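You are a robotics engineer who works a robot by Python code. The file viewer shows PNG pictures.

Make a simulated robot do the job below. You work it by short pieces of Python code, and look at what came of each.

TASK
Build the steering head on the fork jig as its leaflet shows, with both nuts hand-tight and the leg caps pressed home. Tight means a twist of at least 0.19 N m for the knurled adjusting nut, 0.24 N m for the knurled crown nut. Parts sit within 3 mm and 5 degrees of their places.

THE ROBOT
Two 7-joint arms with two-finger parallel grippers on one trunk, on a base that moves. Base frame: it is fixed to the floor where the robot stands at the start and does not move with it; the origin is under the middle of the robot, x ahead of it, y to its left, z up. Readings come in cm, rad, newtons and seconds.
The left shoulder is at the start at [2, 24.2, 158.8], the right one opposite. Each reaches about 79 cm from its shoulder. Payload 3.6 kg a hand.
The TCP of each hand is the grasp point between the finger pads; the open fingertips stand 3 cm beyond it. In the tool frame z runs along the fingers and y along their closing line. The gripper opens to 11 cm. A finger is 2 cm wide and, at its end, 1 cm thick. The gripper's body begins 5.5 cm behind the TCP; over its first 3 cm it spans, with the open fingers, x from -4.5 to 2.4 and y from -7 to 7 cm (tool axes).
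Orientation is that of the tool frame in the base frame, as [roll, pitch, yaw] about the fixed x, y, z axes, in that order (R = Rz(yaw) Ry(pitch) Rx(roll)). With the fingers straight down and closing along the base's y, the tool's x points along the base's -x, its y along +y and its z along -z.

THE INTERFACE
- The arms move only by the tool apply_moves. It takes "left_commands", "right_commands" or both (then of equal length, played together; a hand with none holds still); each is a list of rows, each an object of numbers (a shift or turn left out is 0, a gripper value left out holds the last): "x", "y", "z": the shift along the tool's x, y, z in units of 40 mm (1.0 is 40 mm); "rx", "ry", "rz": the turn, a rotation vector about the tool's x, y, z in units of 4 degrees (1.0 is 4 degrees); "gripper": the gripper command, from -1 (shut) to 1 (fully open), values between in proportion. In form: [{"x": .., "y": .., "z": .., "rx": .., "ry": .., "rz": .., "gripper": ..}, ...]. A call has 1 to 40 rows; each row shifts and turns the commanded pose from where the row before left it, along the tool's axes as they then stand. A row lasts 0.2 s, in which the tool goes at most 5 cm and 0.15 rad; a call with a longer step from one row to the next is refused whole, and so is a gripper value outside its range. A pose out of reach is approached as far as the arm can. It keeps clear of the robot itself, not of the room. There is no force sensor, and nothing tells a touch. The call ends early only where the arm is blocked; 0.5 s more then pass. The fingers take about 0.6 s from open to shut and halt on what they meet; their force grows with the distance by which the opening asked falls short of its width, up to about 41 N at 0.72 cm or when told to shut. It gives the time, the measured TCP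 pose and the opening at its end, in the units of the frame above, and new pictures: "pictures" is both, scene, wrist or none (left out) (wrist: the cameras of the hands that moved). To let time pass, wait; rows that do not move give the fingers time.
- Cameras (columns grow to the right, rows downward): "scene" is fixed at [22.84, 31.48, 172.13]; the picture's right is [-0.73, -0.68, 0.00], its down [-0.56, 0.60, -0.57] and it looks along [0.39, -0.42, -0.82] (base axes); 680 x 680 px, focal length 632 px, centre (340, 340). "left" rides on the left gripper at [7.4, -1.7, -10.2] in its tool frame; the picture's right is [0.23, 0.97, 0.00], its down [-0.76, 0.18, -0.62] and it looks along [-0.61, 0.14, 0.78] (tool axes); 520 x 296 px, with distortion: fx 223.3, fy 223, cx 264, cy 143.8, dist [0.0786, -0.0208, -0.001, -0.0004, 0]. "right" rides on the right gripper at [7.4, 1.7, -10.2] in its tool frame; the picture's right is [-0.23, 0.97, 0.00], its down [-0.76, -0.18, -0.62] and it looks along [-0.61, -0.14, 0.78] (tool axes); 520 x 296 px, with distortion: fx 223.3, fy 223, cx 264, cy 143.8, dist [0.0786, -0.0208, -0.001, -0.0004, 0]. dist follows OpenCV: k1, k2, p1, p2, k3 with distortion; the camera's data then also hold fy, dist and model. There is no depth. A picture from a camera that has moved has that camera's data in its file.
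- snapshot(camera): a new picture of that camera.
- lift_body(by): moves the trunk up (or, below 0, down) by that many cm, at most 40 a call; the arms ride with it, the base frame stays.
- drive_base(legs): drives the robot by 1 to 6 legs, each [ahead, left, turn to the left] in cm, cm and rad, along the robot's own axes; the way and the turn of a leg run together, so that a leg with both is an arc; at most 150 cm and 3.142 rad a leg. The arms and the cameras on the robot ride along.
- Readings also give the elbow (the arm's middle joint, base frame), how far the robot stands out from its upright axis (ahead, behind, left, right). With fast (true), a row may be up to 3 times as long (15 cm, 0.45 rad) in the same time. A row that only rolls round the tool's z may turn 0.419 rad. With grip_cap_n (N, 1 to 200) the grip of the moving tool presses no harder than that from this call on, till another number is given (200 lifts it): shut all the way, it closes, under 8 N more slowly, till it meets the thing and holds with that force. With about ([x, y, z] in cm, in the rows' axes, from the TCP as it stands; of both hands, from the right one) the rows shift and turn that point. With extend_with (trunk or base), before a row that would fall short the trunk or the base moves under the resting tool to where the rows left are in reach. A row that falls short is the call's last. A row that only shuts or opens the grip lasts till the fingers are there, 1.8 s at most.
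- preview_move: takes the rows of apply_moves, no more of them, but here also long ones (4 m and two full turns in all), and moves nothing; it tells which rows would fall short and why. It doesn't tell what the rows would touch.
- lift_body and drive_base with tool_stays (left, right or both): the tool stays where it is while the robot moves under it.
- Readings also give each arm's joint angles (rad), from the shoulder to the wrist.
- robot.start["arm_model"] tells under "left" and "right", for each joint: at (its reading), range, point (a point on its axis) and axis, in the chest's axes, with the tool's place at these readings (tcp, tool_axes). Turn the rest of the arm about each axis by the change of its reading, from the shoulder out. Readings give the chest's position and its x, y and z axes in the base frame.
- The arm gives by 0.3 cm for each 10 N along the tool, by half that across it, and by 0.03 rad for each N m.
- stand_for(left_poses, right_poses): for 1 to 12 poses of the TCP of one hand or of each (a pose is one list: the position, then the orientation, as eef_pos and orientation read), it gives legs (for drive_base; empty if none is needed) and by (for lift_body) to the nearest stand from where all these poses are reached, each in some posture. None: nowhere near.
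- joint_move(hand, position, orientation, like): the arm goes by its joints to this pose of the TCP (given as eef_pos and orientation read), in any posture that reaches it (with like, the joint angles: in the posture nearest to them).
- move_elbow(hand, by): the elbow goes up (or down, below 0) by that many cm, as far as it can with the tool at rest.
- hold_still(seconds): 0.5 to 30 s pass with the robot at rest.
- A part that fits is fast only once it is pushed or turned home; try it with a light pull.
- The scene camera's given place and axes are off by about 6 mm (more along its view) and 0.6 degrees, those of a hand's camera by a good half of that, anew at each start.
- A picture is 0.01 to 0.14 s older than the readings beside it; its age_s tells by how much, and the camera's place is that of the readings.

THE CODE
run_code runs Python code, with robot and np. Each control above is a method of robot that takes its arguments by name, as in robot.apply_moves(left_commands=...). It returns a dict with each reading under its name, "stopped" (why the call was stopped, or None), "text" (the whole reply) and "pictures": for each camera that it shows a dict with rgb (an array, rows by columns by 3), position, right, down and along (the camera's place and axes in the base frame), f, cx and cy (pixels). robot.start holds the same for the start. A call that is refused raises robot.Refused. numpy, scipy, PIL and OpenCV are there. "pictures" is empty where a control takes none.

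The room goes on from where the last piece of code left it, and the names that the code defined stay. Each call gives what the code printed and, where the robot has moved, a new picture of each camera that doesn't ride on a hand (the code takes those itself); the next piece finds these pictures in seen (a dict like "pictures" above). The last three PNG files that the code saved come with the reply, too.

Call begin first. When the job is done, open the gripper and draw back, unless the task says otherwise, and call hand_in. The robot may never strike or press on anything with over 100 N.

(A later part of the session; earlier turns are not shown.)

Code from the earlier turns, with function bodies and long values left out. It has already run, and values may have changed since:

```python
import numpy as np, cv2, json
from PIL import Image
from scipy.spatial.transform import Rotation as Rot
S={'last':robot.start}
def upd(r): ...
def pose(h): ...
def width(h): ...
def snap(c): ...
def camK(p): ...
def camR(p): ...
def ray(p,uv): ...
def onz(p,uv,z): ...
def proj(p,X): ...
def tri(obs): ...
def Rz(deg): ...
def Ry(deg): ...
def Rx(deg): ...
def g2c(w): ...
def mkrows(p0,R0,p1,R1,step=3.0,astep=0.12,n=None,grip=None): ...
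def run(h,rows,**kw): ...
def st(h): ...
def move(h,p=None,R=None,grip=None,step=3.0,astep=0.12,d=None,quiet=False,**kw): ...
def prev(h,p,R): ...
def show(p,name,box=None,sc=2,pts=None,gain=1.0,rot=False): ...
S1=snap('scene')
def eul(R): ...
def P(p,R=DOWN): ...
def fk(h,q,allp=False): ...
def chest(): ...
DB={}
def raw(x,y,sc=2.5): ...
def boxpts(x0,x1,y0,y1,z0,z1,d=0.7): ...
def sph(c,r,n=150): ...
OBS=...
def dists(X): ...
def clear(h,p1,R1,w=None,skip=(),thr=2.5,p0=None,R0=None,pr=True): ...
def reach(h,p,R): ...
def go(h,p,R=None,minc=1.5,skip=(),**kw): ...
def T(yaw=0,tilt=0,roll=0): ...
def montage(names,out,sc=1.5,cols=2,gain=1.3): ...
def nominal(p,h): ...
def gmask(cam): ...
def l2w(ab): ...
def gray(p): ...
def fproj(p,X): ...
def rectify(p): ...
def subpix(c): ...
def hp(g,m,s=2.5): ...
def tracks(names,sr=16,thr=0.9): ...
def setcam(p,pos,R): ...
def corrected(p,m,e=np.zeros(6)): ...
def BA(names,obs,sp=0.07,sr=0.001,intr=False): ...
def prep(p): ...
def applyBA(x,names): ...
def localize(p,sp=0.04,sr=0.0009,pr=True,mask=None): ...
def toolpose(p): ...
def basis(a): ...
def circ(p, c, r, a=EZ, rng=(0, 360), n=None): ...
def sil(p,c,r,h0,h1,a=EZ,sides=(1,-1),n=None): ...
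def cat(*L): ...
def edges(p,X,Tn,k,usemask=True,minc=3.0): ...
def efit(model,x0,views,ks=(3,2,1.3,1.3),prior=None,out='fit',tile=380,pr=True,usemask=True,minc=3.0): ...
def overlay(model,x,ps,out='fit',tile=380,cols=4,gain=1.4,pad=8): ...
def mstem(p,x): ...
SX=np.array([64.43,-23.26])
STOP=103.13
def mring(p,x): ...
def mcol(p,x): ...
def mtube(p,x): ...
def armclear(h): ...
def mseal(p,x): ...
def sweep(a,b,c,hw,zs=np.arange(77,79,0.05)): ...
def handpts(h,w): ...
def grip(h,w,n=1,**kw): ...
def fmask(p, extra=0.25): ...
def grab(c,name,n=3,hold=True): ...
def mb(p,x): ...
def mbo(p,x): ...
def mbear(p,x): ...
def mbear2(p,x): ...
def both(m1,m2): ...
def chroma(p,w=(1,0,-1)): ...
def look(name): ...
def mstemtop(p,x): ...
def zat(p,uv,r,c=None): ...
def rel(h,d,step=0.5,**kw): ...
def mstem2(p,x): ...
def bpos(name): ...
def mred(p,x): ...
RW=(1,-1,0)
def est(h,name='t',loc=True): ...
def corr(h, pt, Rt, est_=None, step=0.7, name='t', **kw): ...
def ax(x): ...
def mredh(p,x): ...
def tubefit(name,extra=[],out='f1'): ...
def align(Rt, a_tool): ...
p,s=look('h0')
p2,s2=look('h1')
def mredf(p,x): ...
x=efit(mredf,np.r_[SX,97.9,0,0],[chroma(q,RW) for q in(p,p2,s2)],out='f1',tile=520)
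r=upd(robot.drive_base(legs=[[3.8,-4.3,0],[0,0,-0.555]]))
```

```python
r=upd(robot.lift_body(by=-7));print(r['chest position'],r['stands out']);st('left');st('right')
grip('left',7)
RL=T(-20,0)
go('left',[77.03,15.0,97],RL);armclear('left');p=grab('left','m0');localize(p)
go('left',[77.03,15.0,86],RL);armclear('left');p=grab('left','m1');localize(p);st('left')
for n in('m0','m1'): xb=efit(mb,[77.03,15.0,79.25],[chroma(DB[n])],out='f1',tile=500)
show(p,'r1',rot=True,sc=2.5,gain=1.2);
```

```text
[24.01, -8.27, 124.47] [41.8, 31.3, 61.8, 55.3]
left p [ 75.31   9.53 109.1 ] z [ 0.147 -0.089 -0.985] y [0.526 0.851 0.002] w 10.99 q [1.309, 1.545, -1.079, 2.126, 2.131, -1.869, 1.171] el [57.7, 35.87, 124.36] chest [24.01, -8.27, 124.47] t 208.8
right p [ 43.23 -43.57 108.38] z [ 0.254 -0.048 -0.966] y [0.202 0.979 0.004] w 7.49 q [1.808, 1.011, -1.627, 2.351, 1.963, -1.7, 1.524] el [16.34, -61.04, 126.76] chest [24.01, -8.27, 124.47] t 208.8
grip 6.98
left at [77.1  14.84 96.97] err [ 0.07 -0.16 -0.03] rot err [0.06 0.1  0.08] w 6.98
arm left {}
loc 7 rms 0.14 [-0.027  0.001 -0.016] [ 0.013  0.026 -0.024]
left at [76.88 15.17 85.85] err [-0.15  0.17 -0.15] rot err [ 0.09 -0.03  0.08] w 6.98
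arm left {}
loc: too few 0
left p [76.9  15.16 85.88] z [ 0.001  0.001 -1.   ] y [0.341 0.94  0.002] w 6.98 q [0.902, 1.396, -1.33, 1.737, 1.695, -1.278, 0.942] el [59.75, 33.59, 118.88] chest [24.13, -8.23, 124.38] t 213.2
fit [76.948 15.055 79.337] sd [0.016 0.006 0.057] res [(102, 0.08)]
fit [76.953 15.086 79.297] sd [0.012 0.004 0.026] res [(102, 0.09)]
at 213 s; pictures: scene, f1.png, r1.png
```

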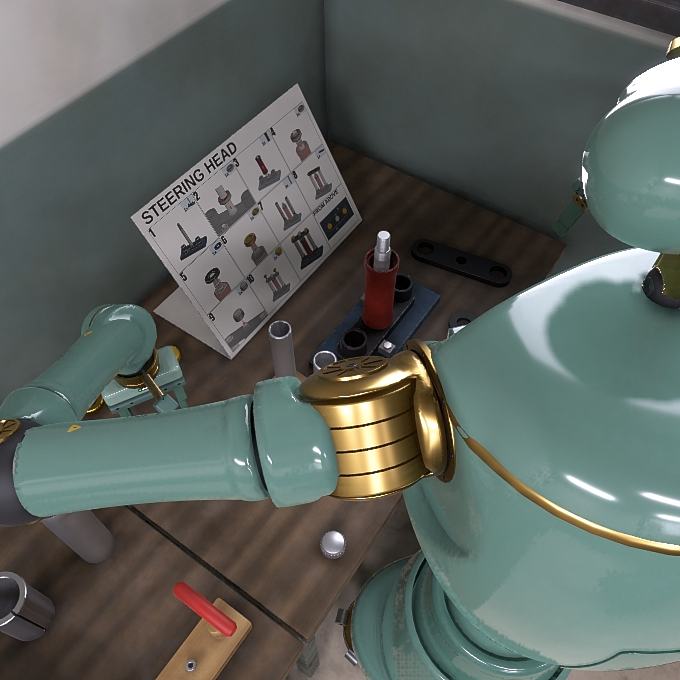

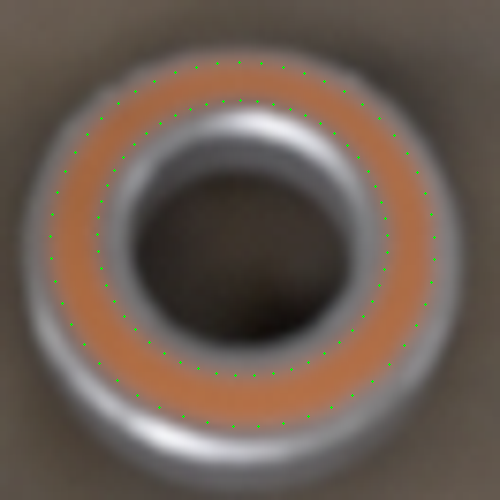

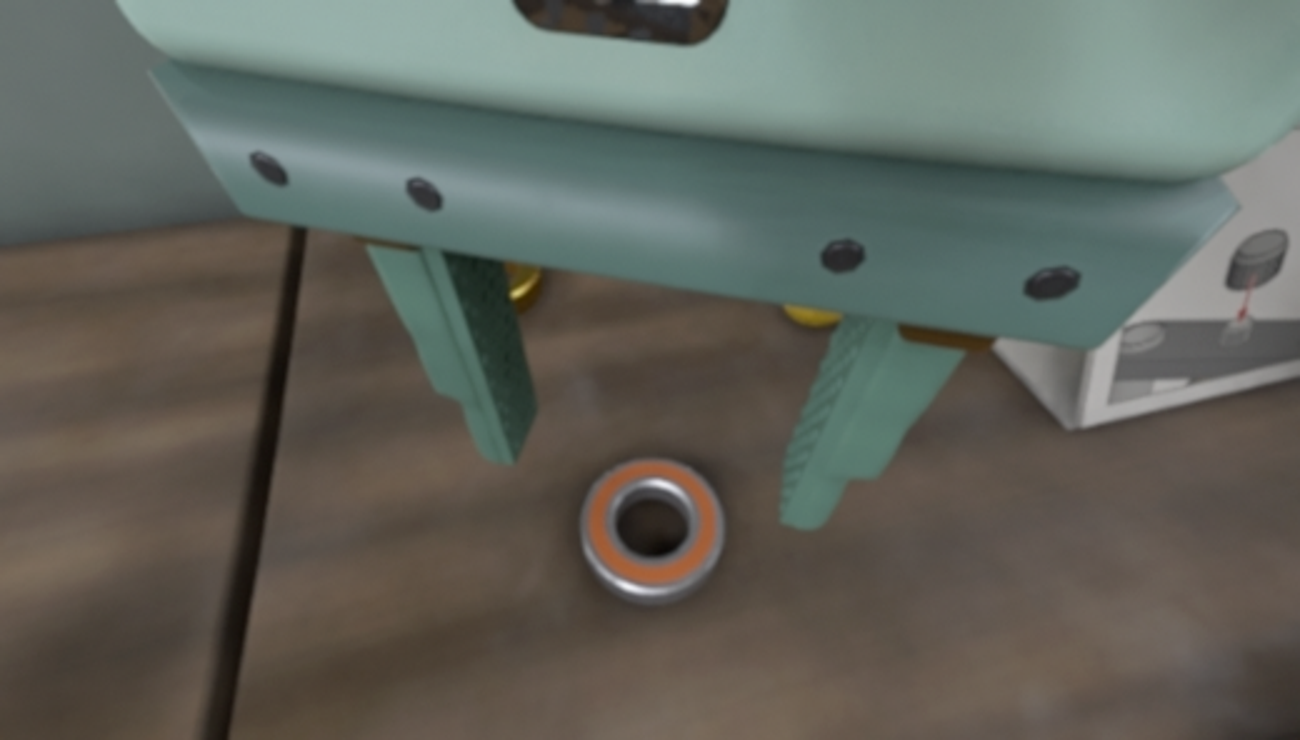

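```python
e=corr('left',[76.96,15.06,82.6],RL,toolpose(DB['m1']),name='m2')
xb=efit(mb,[76.96,15.06,79.27],[chroma(DB['m2'])],out=None)
e=corr('left',xb[:3]+[0,0,2.38],RL,e,step=0.4,name='m3')
xb=efit(mb,[76.96,15.06,79.27],[chroma(DB['m3'])],out=None);print('in tool',e[1].T@(xb-e[0]))
```

```text
left est [76.901 15.031 82.577] err [-0.059 -0.029 -0.023] rot [ 0.05 -0.04  0.11] w 6.98
fit [76.925 15.075 79.304] sd [0.01  0.004 0.019] res [(102, 0.09)]
left est [76.992 15.007 81.814] err [ 0.068 -0.068  0.13 ] rot [ 0.02 -0.03  0.09] w 6.98
fit [76.993 15.066 79.329] sd [0.01  0.004 0.018] res [(102, 0.09)]
in tool [0.021 0.054 2.485]
at 217 s; pictures: scene
```

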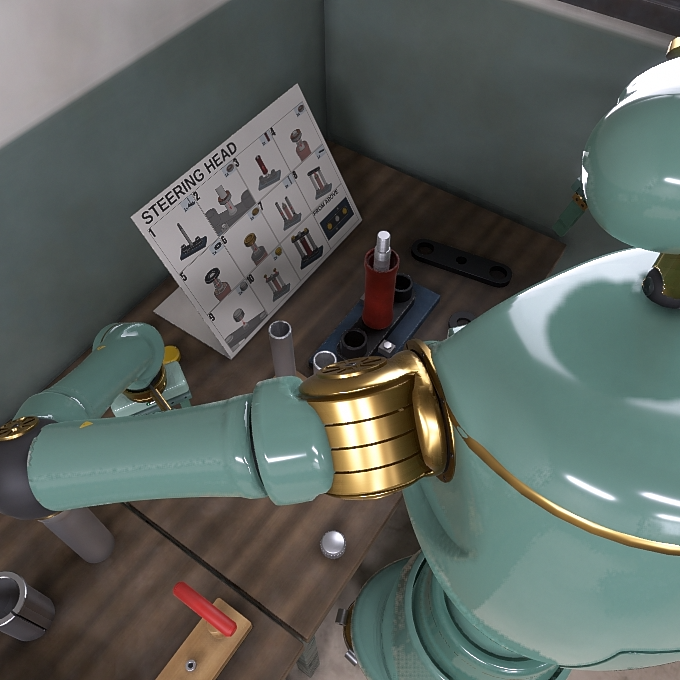

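```python
rel('left',[0,0,-0.17])
grip('left',5.3);grip('left',0,grip_cap_n=30)
p=grab('left','m4');tp,tR=toolpose(p);xb=efit(mbear,[76.96,15.06,79.27,0,0],[chroma(p)],out=None);print('in tool',tR.T@(xb[:3]-tp),tR.T@ax(xb))
rel('left',[0,0,6],1.2)
p=grab('left','m5');tp,tR=toolpose(p);xb=efit(mbear,np.r_[tp-[0,0,2.35],0,0],[chroma(p)],out='f1');print('in tool',tR.T@(xb[:3]-tp),tR.T@ax(xb))
show(p,'r1',rot=True,sc=2.5,gain=1.2);
```

```text
left moved [ 0.01 -0.07 -0.21] asked [ 0.    0.   -0.17] now [77.   14.85 81.64] drot [-0.02  0.13 -0.06] w 6.98
grip 5.3
grip 4.6
fit [76.932 15.099 79.395  0.005 -0.003] sd [0.017 0.005 0.031 0.006 0.007] res [(95, 0.1)]
in tool [0.08  0.041 2.291] [-0.005 -0.001 -1.   ]
left moved [-0.07 -0.03  6.05] asked [0 0 6] now [76.95 14.98 87.72] drot [-0.03  0.07  0.11] w 4.6
fit [76.93  15.053 85.443  0.003  0.004] sd [0.017 0.005 0.032 0.006 0.007] res [(95, 0.11)]
in tool [0.073 0.042 2.307] [ 0.001  0.002 -1.   ]
at 221 s; pictures: scene, f1.png, r1.png
```

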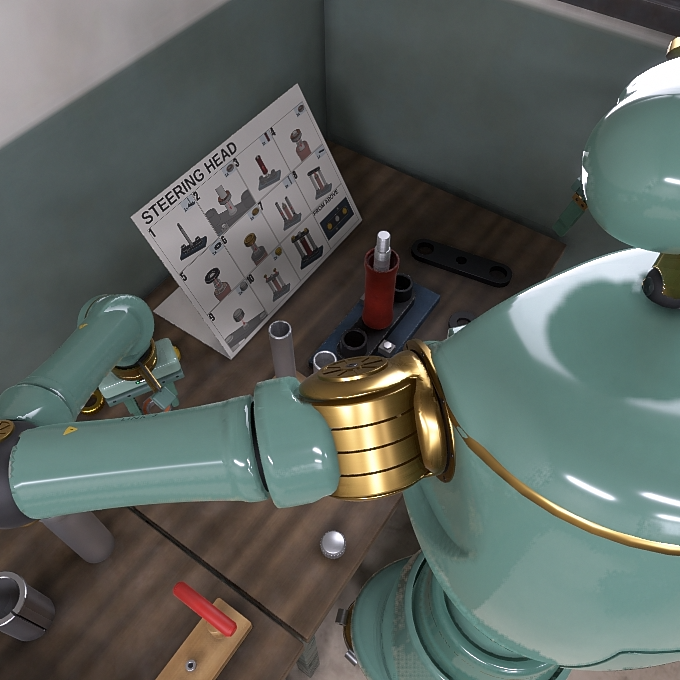

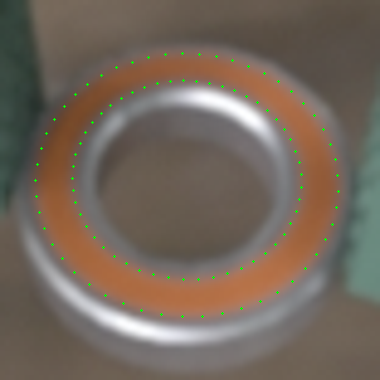

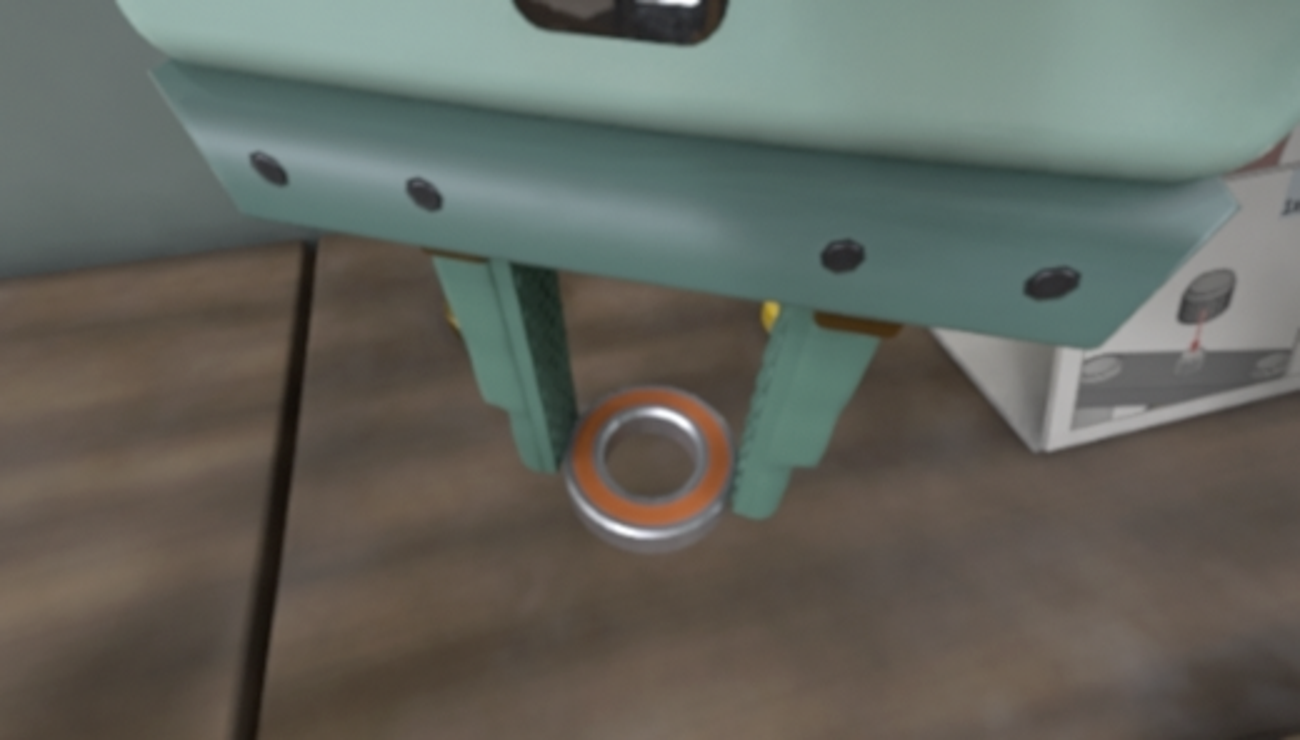

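```python
from scipy.spatial import cKDTree
def handgap(pl=None,Rl=None,pr_=None,Rr=None):
    if pl is None: pl,Rl=pose('left')
    if pr_ is None: pr_,Rr=pose('right')
    A=np.vstack(list(handpts('left',width('left')).values()))@Rl.T+pl;B=np.vstack(list(handpts('right',width('right')).values()))@Rr.T+pr_
    return round(float(cKDTree(A).query(B)[0].min()),2)
HB=np.array([0.06,0.042,2.33])
go('left',[75,13,110],RL);
go('left',np.r_[SX,110],RL);armclear('left');st('left')
PV=np.array([57.6,-33.0,101.5]);RV=T(55,45)
print([handgap(np.r_[SX,z],RL,PV,RV) for z in(110,105,100.5)])
grip('right',11)
go('right',[50,-38,108],T(30,35));go('right',PV,RV);st('right');armclear('right')
p=grab('right','n0');localize(p);show(p,'r1',rot=True,sc=2.5,gain=1.3);
```

```text
left at [ 75.14  13.09 110.08] err [0.14 0.09 0.08] rot err [-0.07 -0.1  -0.14] w 4.6
left at [ 64.42 -23.31 109.97] err [-0.01 -0.05 -0.03] rot err [-0.33 -0.13  0.31] w 4.6
arm left {}
left p [ 64.42 -23.31 109.97] z [ 0.002 -0.006 -1.   ] y [ 0.337  0.942 -0.005] w 4.6 q [1.604, 0.433, -1.335, 1.73, 2.332, -2.224, 2.288] el [68.95, 4.75, 123.09] chest [24.13, -8.25, 124.4] t 226.4
[8.44, 5.57, 5.23]
grip 11.01
right at [ 49.98 -38.15 108.05] err [-0.02 -0.15  0.05] rot err [-0.02 -0.02  0.09] w 11.01
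right at [ 57.51 -33.12 101.54] err [-0.09 -0.12  0.04] rot err [ 0.11 -0.1   0.36] w 11.01
right p [ 57.51 -33.12 101.54] z [ 0.403  0.583 -0.705] y [-0.823  0.568 -0.   ] w 11.01 q [1.276, 0.695, -1.367, 1.868, 1.888, -1.035, -0.22] el [24.28, -57.63, 114.97] chest [24.12, -8.25, 124.4] t 230.8
arm right {}
loc 78 rms 0.07 [0.012 0.055 0.022] [ 0.031 -0.056  0.022]
at 231 s; pictures: scene, r1.png
```

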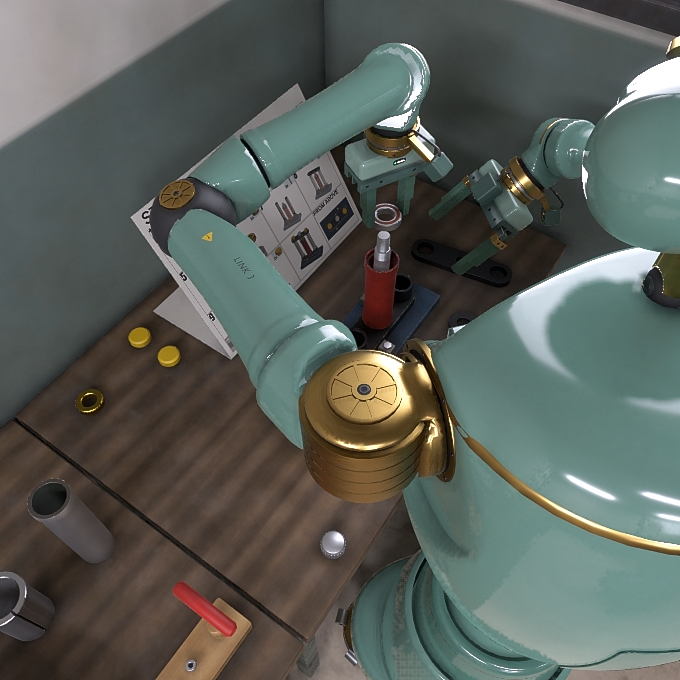

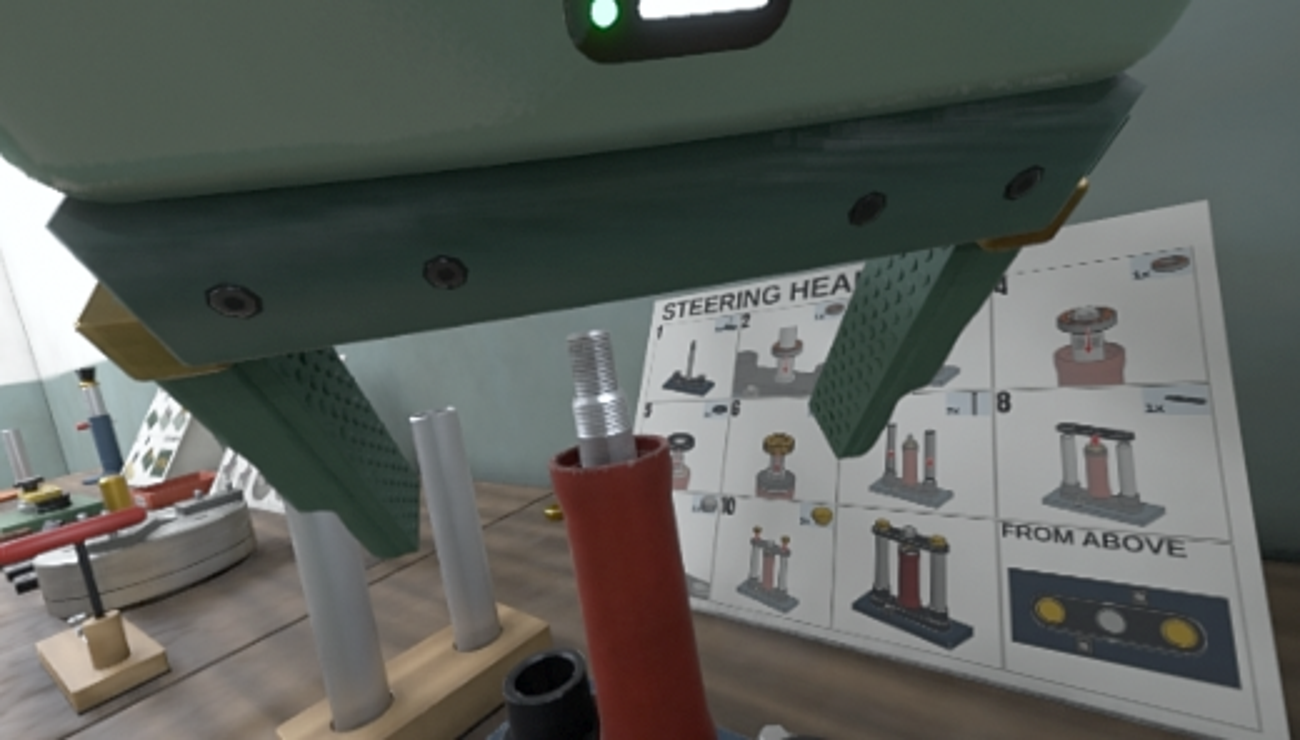

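```python
PV=np.array([57.6,-33.0,103.0]);RV=T(55,53);print([handgap(np.r_[SX,z],RL,PV,RV) for z in(110,105,100.5)])
go('right',PV,RV)
def look3(name,h='left'):
    a=grab('left',name+'l');localize(a,pr=False);b=grab('right',name+'r',hold=False);localize(b,pr=False);s=grab('scene',name+'s',hold=False);return a,b,s
def mbear3(p,x):
    c=np.array(x[:3]);a=ax(x)
    if p.get('chr'): return cat(circ(p,c,2.057,a),circ(p,c,1.559,a))
    return cat(sil(p,c,2.35,-1.05,-.15,a,n=8),circ(p,c-a*1.13,2.33,a,rng=(-70,70),n=14))
def bfit(name,out='f1'):
    a,b,s=look3(name);tp,tR=toolpose(a);c0=tp+tR@HB
    x=efit(mbear3,np.r_[c0,0,0],[chroma(a),b,chroma(s)],out=out,tile=500,ks=(2,1.3,1.3),pr=False,prior=[1,1,1,.01,.01])
    print('pred',c0,'fit',x,'w',width('left'));return x,(tp,tR)
e=corr('left',np.r_[SX,105.2]-RL@HB,RL)
x,e=bfit('n1')
a,b,s=DB['n1l'],DB['n1r'],DB['n1s']
def mstem3(p,x):
    c=np.r_[x[:2],STOP];return cat(sil(p,c,1.0,-2.4,-0.4,n=10),sil(p,c,1.25,-4.9,-3.1,n=10))
efit(mstem3,SX,[a,b,s],out='f2',tile=500,ks=(1.5,1.2));
```

```text
[8.35, 6.23, 5.02]
right at [ 57.62 -32.84 102.99] err [ 0.02  0.16 -0.01] rot err [-0.27  0.12  0.02] w 11.01
left est [ 64.339 -23.469 107.563] err [-0.133 -0.15   0.033] rot [ 0.4   0.09 -0.18] w 4.6
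pred [ 64.326 -23.379 105.253] fit [ 64.345 -23.382 105.224  -0.003  -0.009] w 4.6
fit [ 64.42  -23.237] sd [0.011 0.01 ] res [(21, 0.45), (39, 0.57), (39, 0.23)]
at 236 s; pictures: scene, f1.png, f2.png
```

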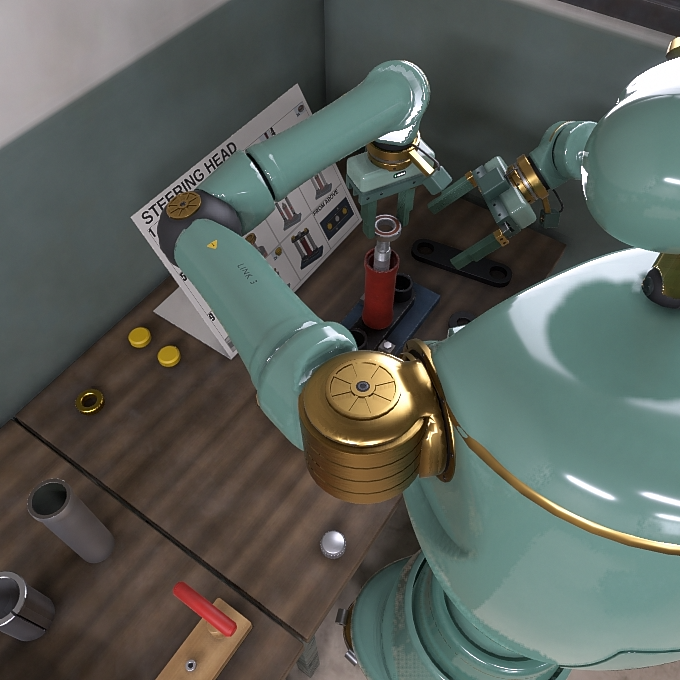

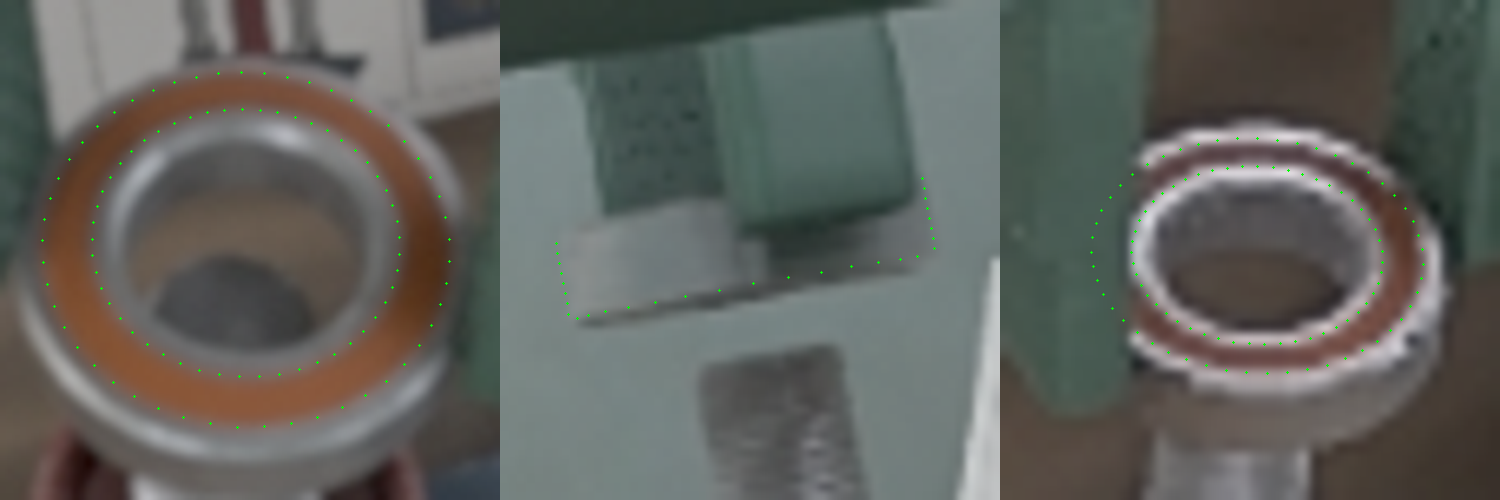

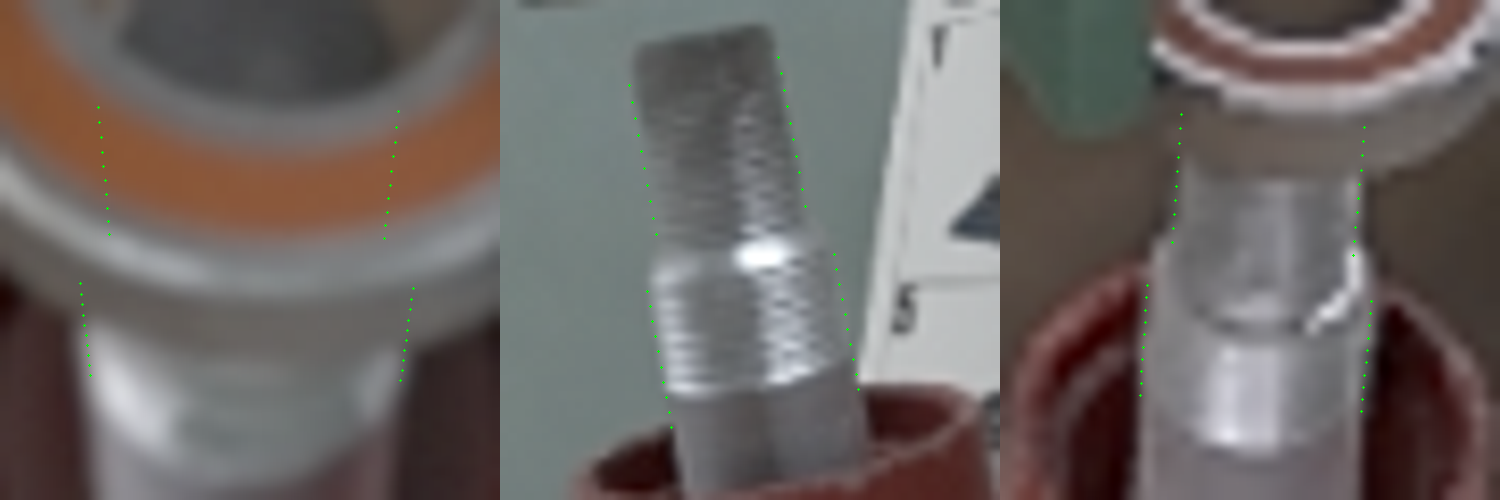

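```python
SX=np.array([64.42,-23.255])
def step_to(h,e,cur,tgt,Rt,hb,step=0.5):
    # e: estimated tool pose; cur: measured part point; tgt: where it should go; hb: the point in the tool
    tp,tR=e;p1=tp+(np.array(tgt)-cur)+(tR-Rt)@hb
    return run(h,mkrows(tp,tR,p1,Rt,step,0.05))
step_to('left',e,x[:3],np.r_[SX,104.6],RL,HB);x,e=bfit('n2',None)
step_to('left',e,x[:3],np.r_[SX,102.4],RL,HB);x,e=bfit('n3',None)
step_to('left',e,x[:3],np.r_[SX,101.8],RL,HB,0.25);x,e=bfit('n4');print(np.degrees(Rot.from_matrix(e[1]@RL.T).as_rotvec()))
```

```text
pred [ 64.453 -23.233 104.684] fit [ 64.46  -23.233 104.663  -0.003  -0.008] w 4.6
pred [ 64.33  -23.184 102.451] fit [ 64.339 -23.179 102.44   -0.      0.001] w 4.6
pred [ 64.437 -23.243 101.818] fit [ 64.469 -23.246 101.776  -0.014  -0.02 ] w 4.6
[-0.117  0.067  0.183]
at 240 s; pictures: scene, f1.png
```

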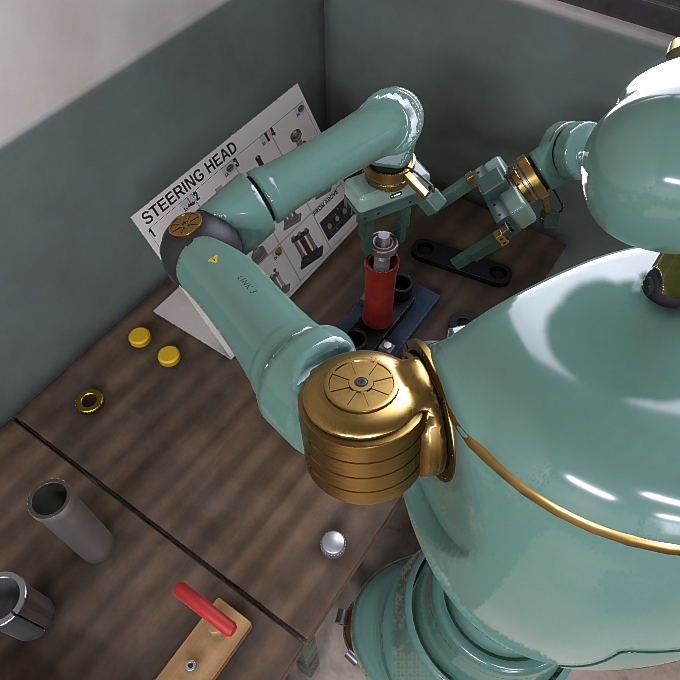

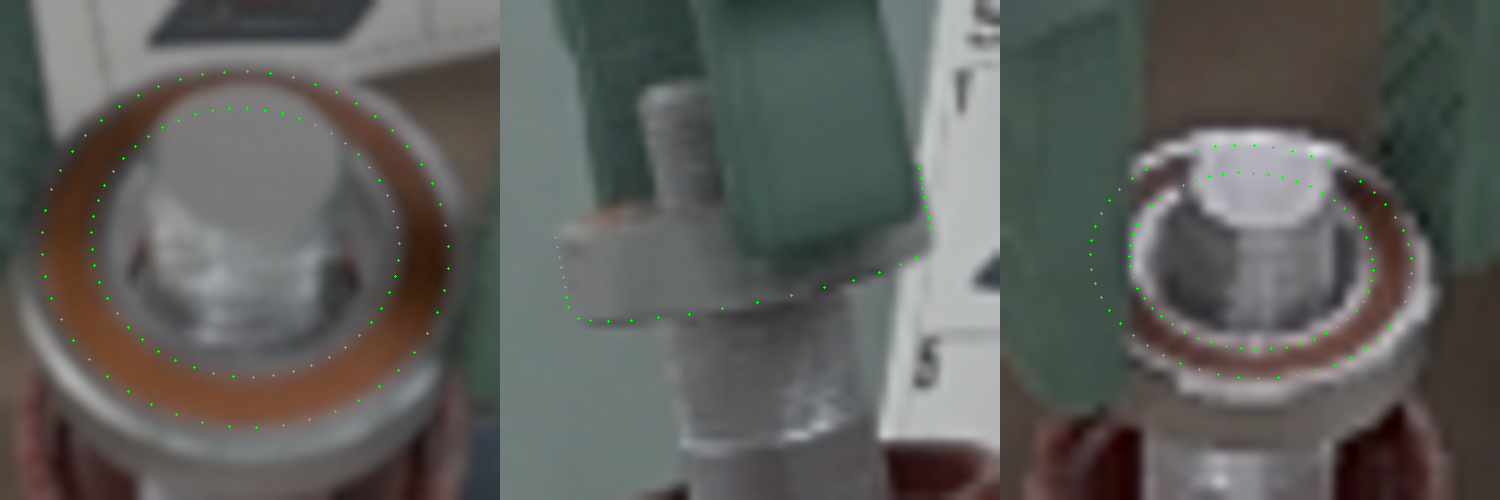

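```python
for dz in(-0.8,-0.8,-0.9):
    rel('left',[-0.02 if dz==-0.8 else 0,0,dz],0.25);x,e=bfit('n5')
show(DB['n5r'],'r1',(200,70,330,190),8,None,1.4,True);
```

```text
left moved [ 0.01 -0.03 -0.75] asked [-0.02  0.   -0.8 ] now [ 64.43 -23.3  103.36] drot [ 0.19 -0.01 -0.11] w 4.6
pred [ 64.395 -23.281 100.967] fit [ 64.405 -23.282 100.931   0.     -0.012] w 4.6
left moved [-0.1  -0.07 -0.98] asked [-0.02  0.   -0.8 ] now [ 64.33 -23.37 102.37] drot [-0.05  0.02  0.  ] w 4.6
pred [ 64.383 -23.286 100.09 ] fit [ 64.41  -23.281 100.022  -0.002  -0.022] w 4.6
left moved [ 0.12  0.07 -0.87] asked [ 0.   0.  -0.9] now [ 64.45 -23.3  101.5 ] drot [-0.12  0.04  0.  ] w 4.6
pred [ 64.4   -23.234  99.212] fit [ 64.412 -23.239  99.237  -0.022  -0.031] w 4.6
at 245 s; pictures: scene, f1.png, r1.png
```

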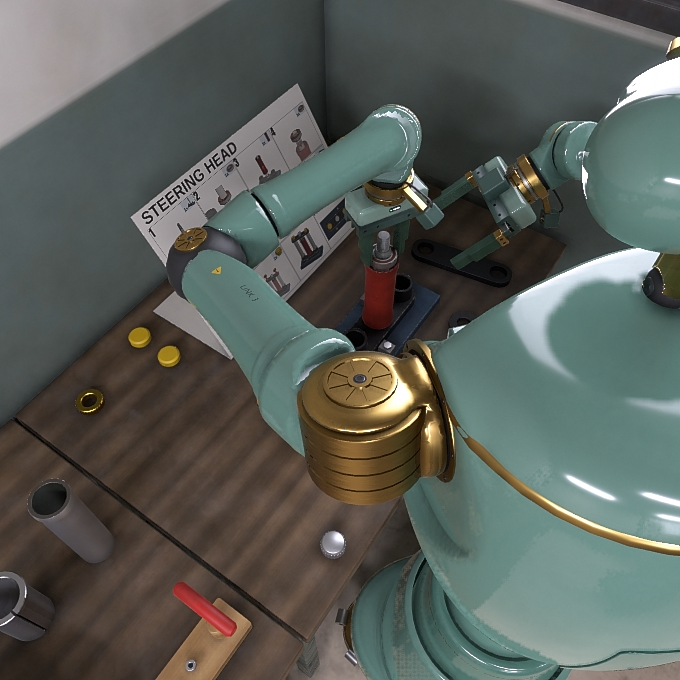

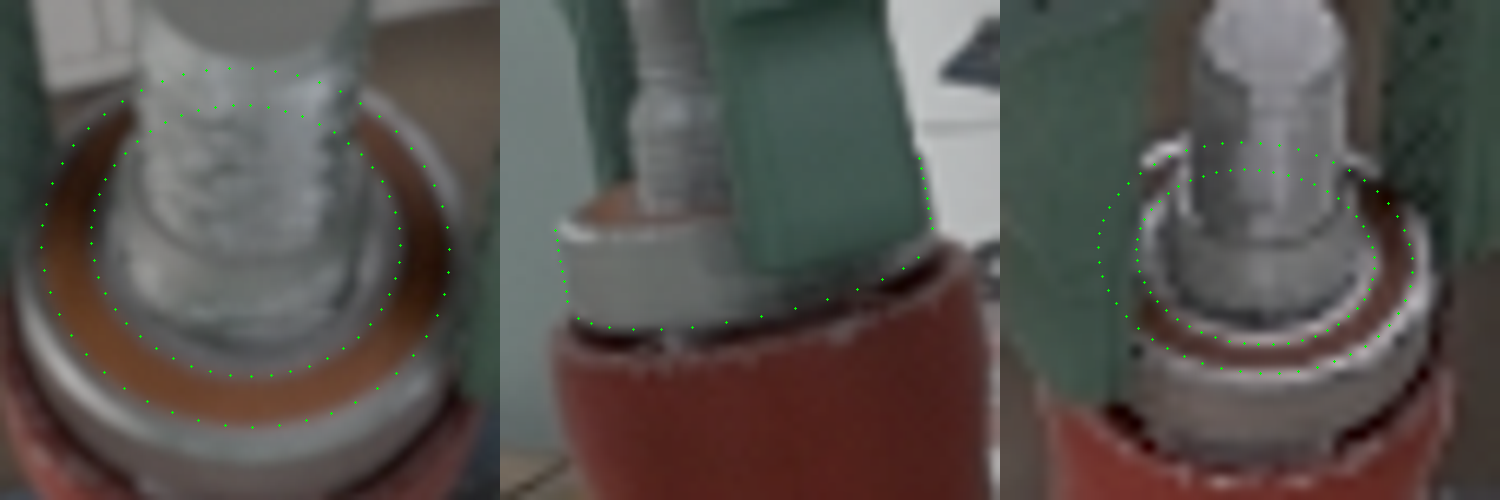

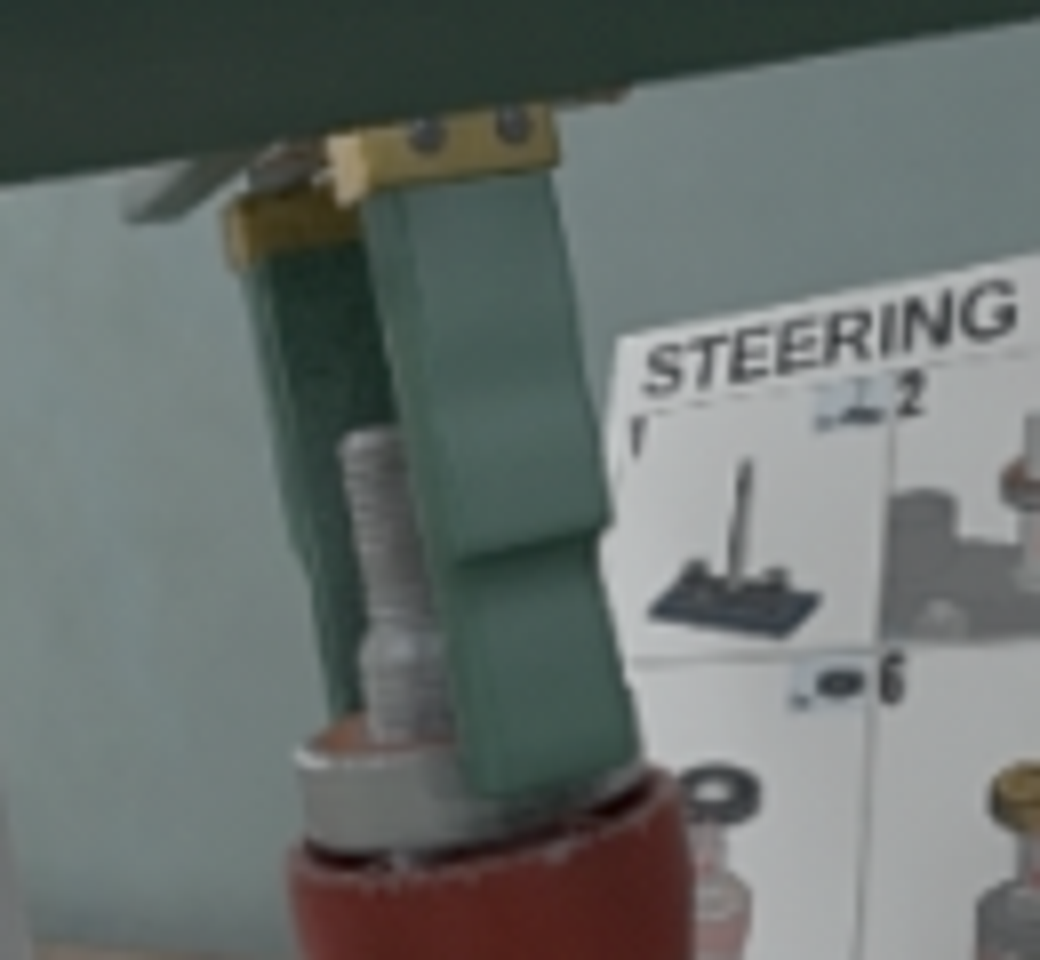

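```python
for dz in(-0.4,-0.35):
    rel('left',[0,-0.02,dz],0.15);x,e=bfit('n6')
im1=show(DB['n6r'],None,(210,70,320,160),7,None,1.4,True)
if x[2]<98.7:
    grip('left',6.0);rel('left',[0,0,2.0],0.7)
    a,b,s=look3('n7')
    x=efit(mbear3,np.r_[SX,98.3,0,0],[chroma(a),chroma(b),chroma(s)],out='f1',tile=500,ks=(2,1.3,1.3))
    Image.fromarray(np.hstack([im1,show(b,None,(210,70,320,160),7,None,1.4,True)])).save('r1.png')
```

```text
left moved [-0.02 -0.03 -0.33] asked [ 0.   -0.02 -0.4 ] now [ 64.43 -23.33 101.16] drot [-0.04 -0.11 -0.  ] w 4.6
pred [ 64.431 -23.198  98.886] fit [ 64.429 -23.205  98.908  -0.012  -0.01 ] w 4.6
left moved [ 0.   -0.12 -0.22] asked [ 0.   -0.02 -0.35] now [ 64.43 -23.44 100.94] drot [0. 0. 0.] w 4.6
pred [ 64.436 -23.31   98.633] fit [ 64.413 -23.306  98.648   0.023   0.051] w 4.6
grip 5.98
left moved [0.06 0.13 2.04] asked [0. 0. 2.] now [ 64.54 -23.36 102.93] drot [0. 0. 0.] w 5.98
fit [ 64.443 -23.221  98.274   0.025  -0.003] sd [0.006 0.005 0.008 0.005 0.005] res [(74, 0.19), (84, 0.54), (80, 0.19)]
at 250 s; pictures: scene, f1.png, r1.png
```

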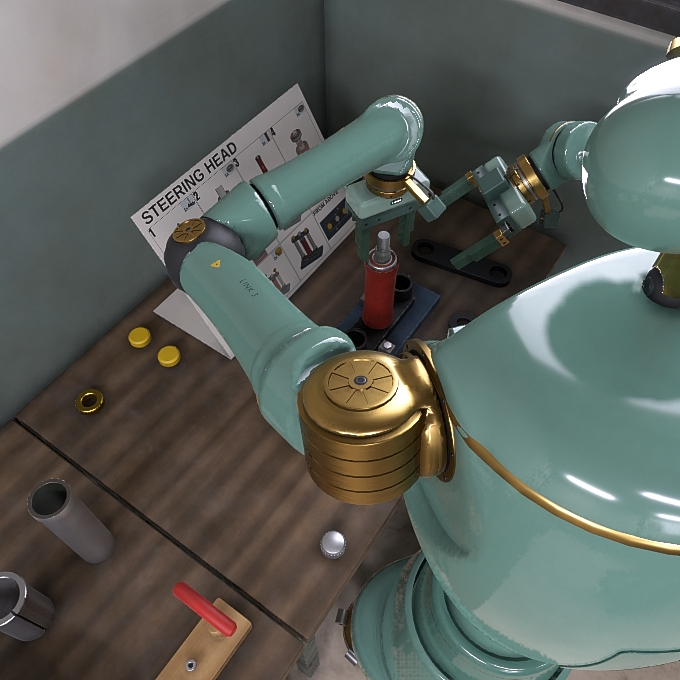

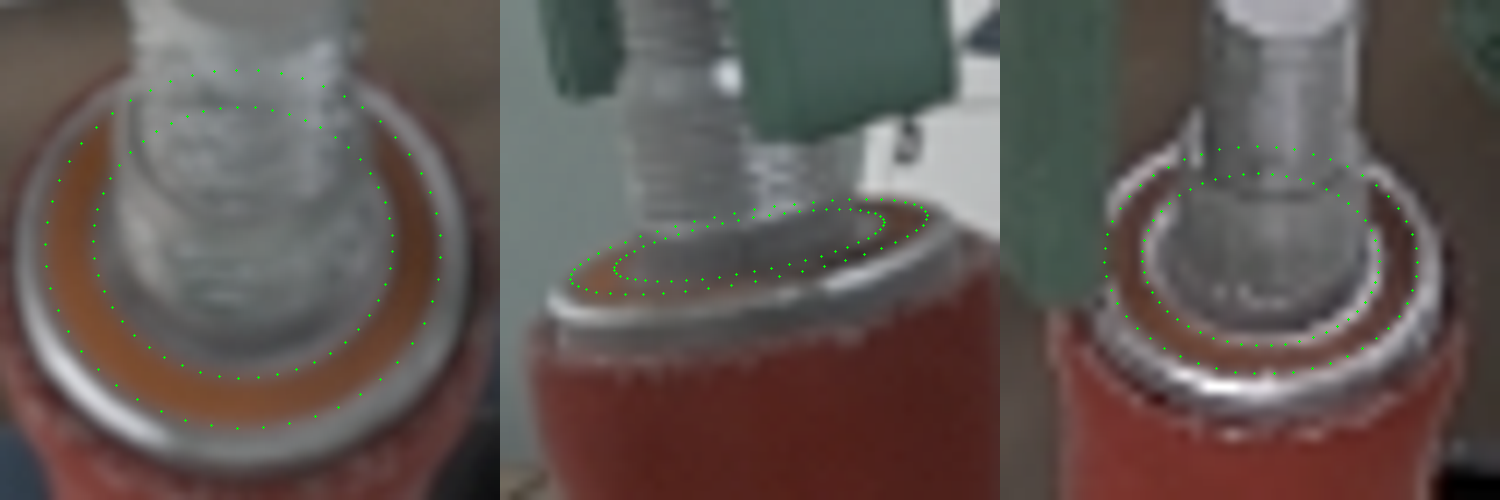

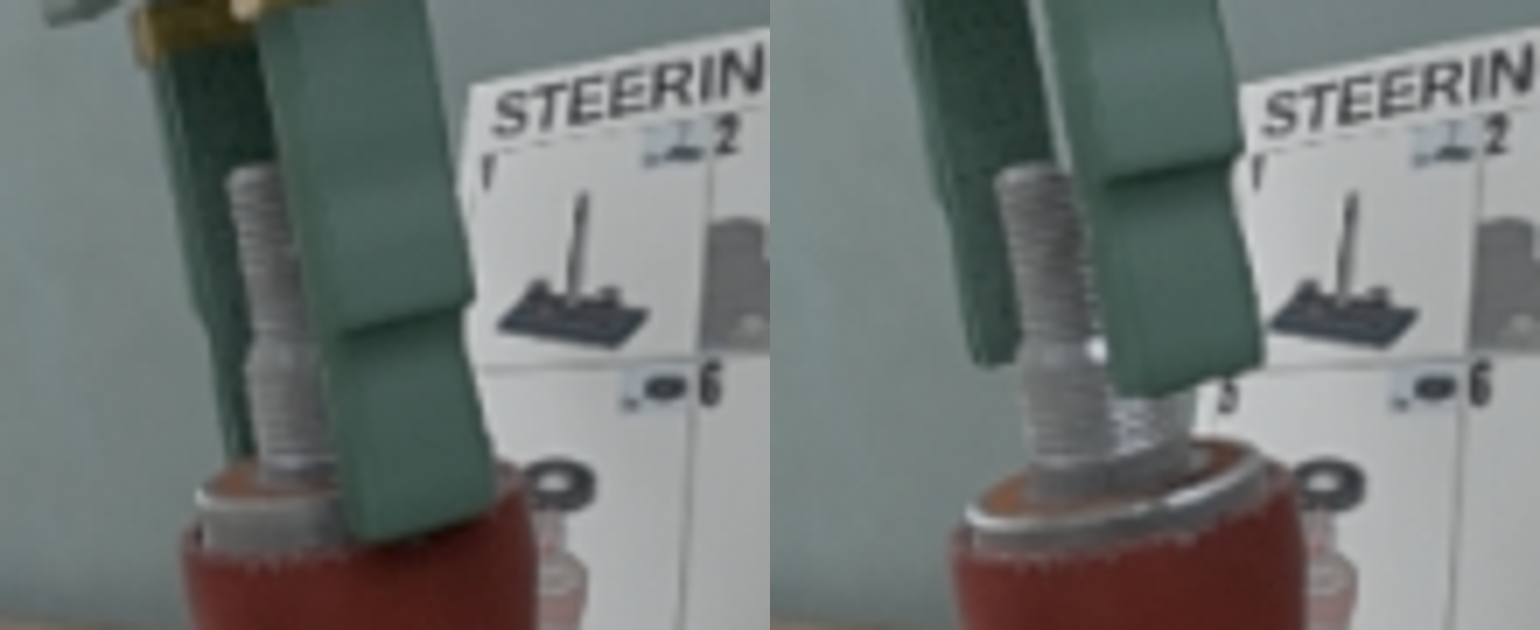

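```python
rel('left',[0,0,8],1.5)
go('left',[72,5,113],T(-30,10))
X,_=tri([(S1,(463.5,322.5)),(DB['k3'],raw(650,531,2))]);print(X,_)
grip('right',8)
go('right',[54,-35,105],T(36,20));go('right',[53.7,-35.3,95],T(36,0));p=grab('right','w0');localize(p)
go('right',[53.7,-35.3,86],T(36,0));p=grab('right','w1');localize(p);st('right');armclear('right')
show(p,'r1',rot=True,sc=2.5,gain=1.5);
```

```text
left moved [-0.28  0.01  8.05] asked [0 0 8] now [ 64.27 -23.34 110.97] drot [-0.04 -0.11 -0.  ] w 5.98
left at [ 72.27   5.   112.75] err [ 0.27  0.   -0.25] rot err [ 0.06 -0.2  -0.15] w 5.98
[ 53.647 -35.151  79.349] [array([-0., -0.]), array([-0., -0.])]
grip 8.0
right at [ 54.04 -34.88 104.83] err [ 0.04  0.12 -0.17] rot err [-0.06 -0.25  0.29] w 8.0
right at [ 53.56 -35.47  95.15] err [-0.14 -0.17  0.15] rot err [0.04 0.1  0.02] w 8.0
loc: too few 0
right at [ 53.74 -35.09  85.77] err [ 0.04  0.21 -0.23] rot err [-0.09  0.29  0.02] w 8.0
loc: too few 0
right p [ 53.74 -35.11  85.79] z [-0.003 -0.    -1.   ] y [-0.588  0.809  0.002] w 8.0 q [1.381, 0.374, -1.824, 1.63, 1.691, -1.473, 0.59] el [32.8, -52.27, 114.81] chest [24.06, -8.32, 124.49] t 260.2
arm right {}
at 260 s; pictures: scene, r1.png
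```

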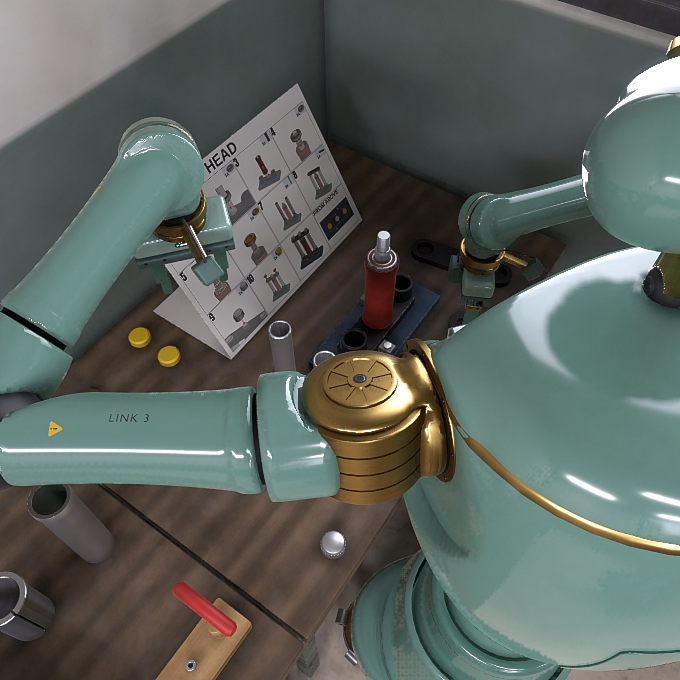

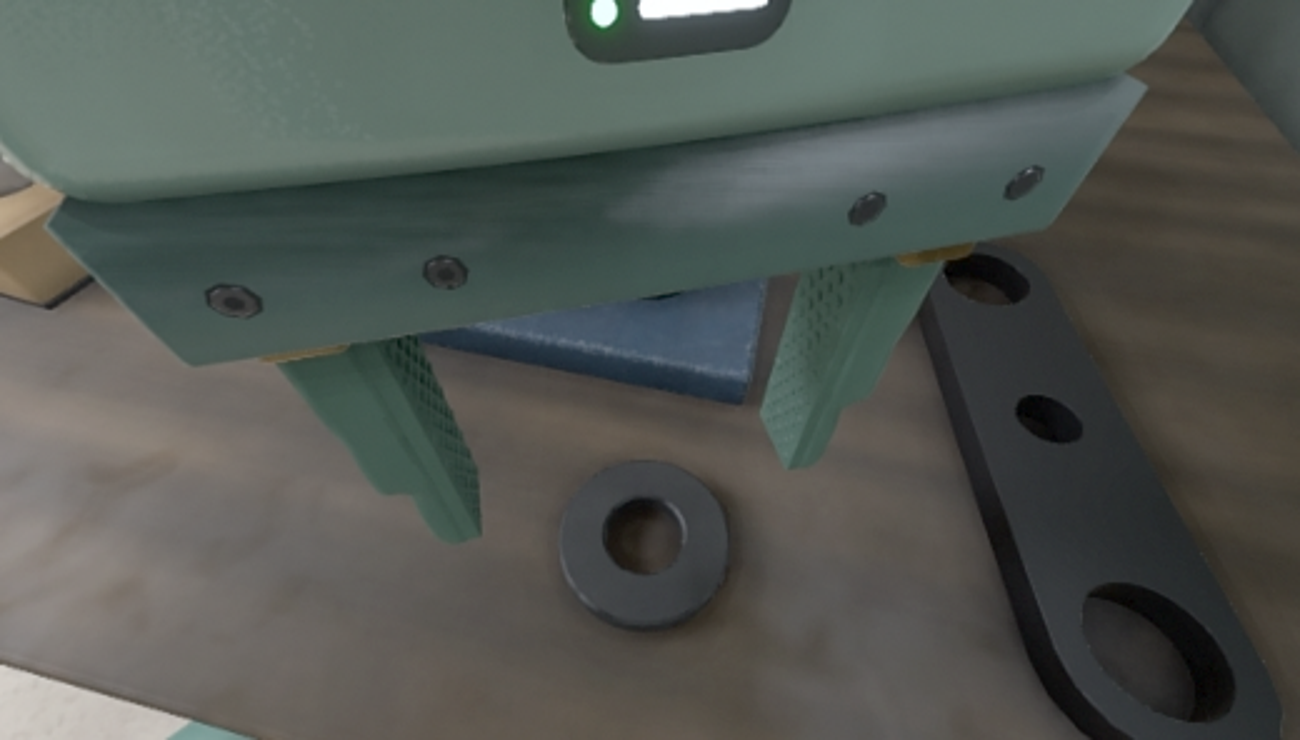

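```python
def mw(p,x):
    c=np.array(x[:3]);return cat(circ(p,c,x[3]-.03,rng=(95,265)),circ(p,c-[0,0,x[5]-.03],x[3]-.03,rng=(-70,70)),circ(p,c-[0,0,.03],x[4]+.03,rng=(-80,80)))
X,_=tri([(S1,(463.5,322.5)),(DB['w1'],raw(644,538)),(DB['k3'],raw(650,531,2))]);print(X,_)
xw=efit(mw,np.r_[X,2.75,1.3,0.5],['S1','k3','w0','w1'],out='f1',minc=2)
```

```text
[ 53.692 -35.378  78.905] [array([0.1, 0.6]), array([0. , 1.2]), array([-0.6, -0.1])]
fit [ 53.702 -35.388  79.012   2.781   1.321   0.068] sd [0.008 0.005 0.024 0.009 0.008 0.052] res [(66, 0.23), (66, 0.34), (66, 0.35), (66, 0.33)]
at 260 s; pictures: f1.png
```

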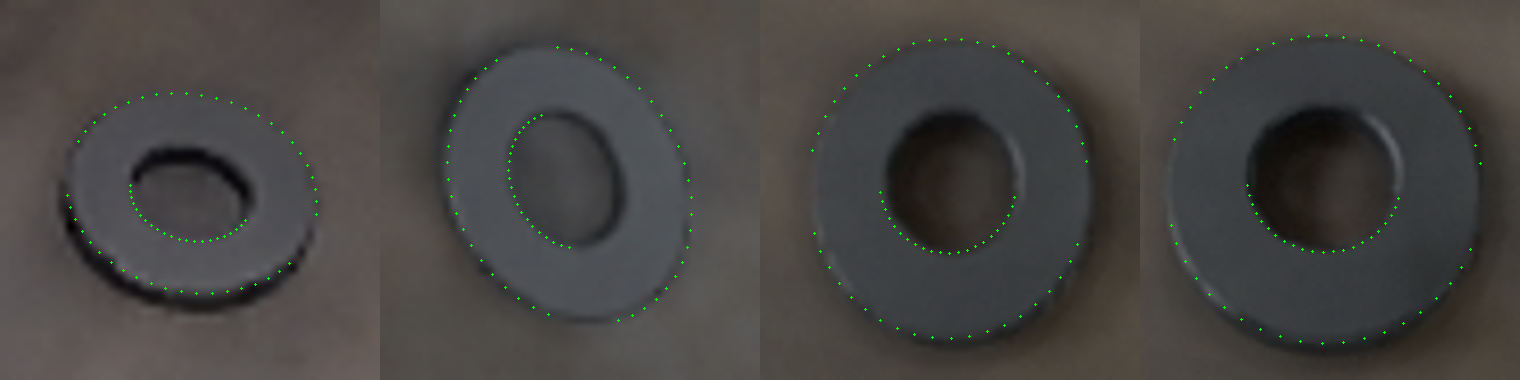

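```python
Rt=T(36,0)
e=corr('right',[53.70,-35.39,82.3],Rt,toolpose(DB['w1']),name='w2')
def mw2(p,x): 
    c=np.array(x[:3]);return cat(circ(p,c,2.76),circ(p,c-[0,0,.03],1.35,rng=(-80,80)))
xw=efit(mw2,[53.7,-35.39,78.9],['w2'],out='f1',minc=2,tile=600)
e=corr('right',np.r_[xw[:2],81.28],Rt,e,step=0.4,name='w3')
```

```text
right est [ 53.567 -35.548  82.344] err [-0.133 -0.158  0.044] rot [ 0.04  0.18 -0.02] w 8.0
fit [ 53.622 -35.482  78.943] sd [0.015 0.008 0.028] res [(73, 0.35)]
right est [ 53.736 -35.401  81.286] err [0.114 0.08  0.006] rot [ 0.03  0.17 -0.08] w 8.0
at 264 s; pictures: scene, f1.png
```

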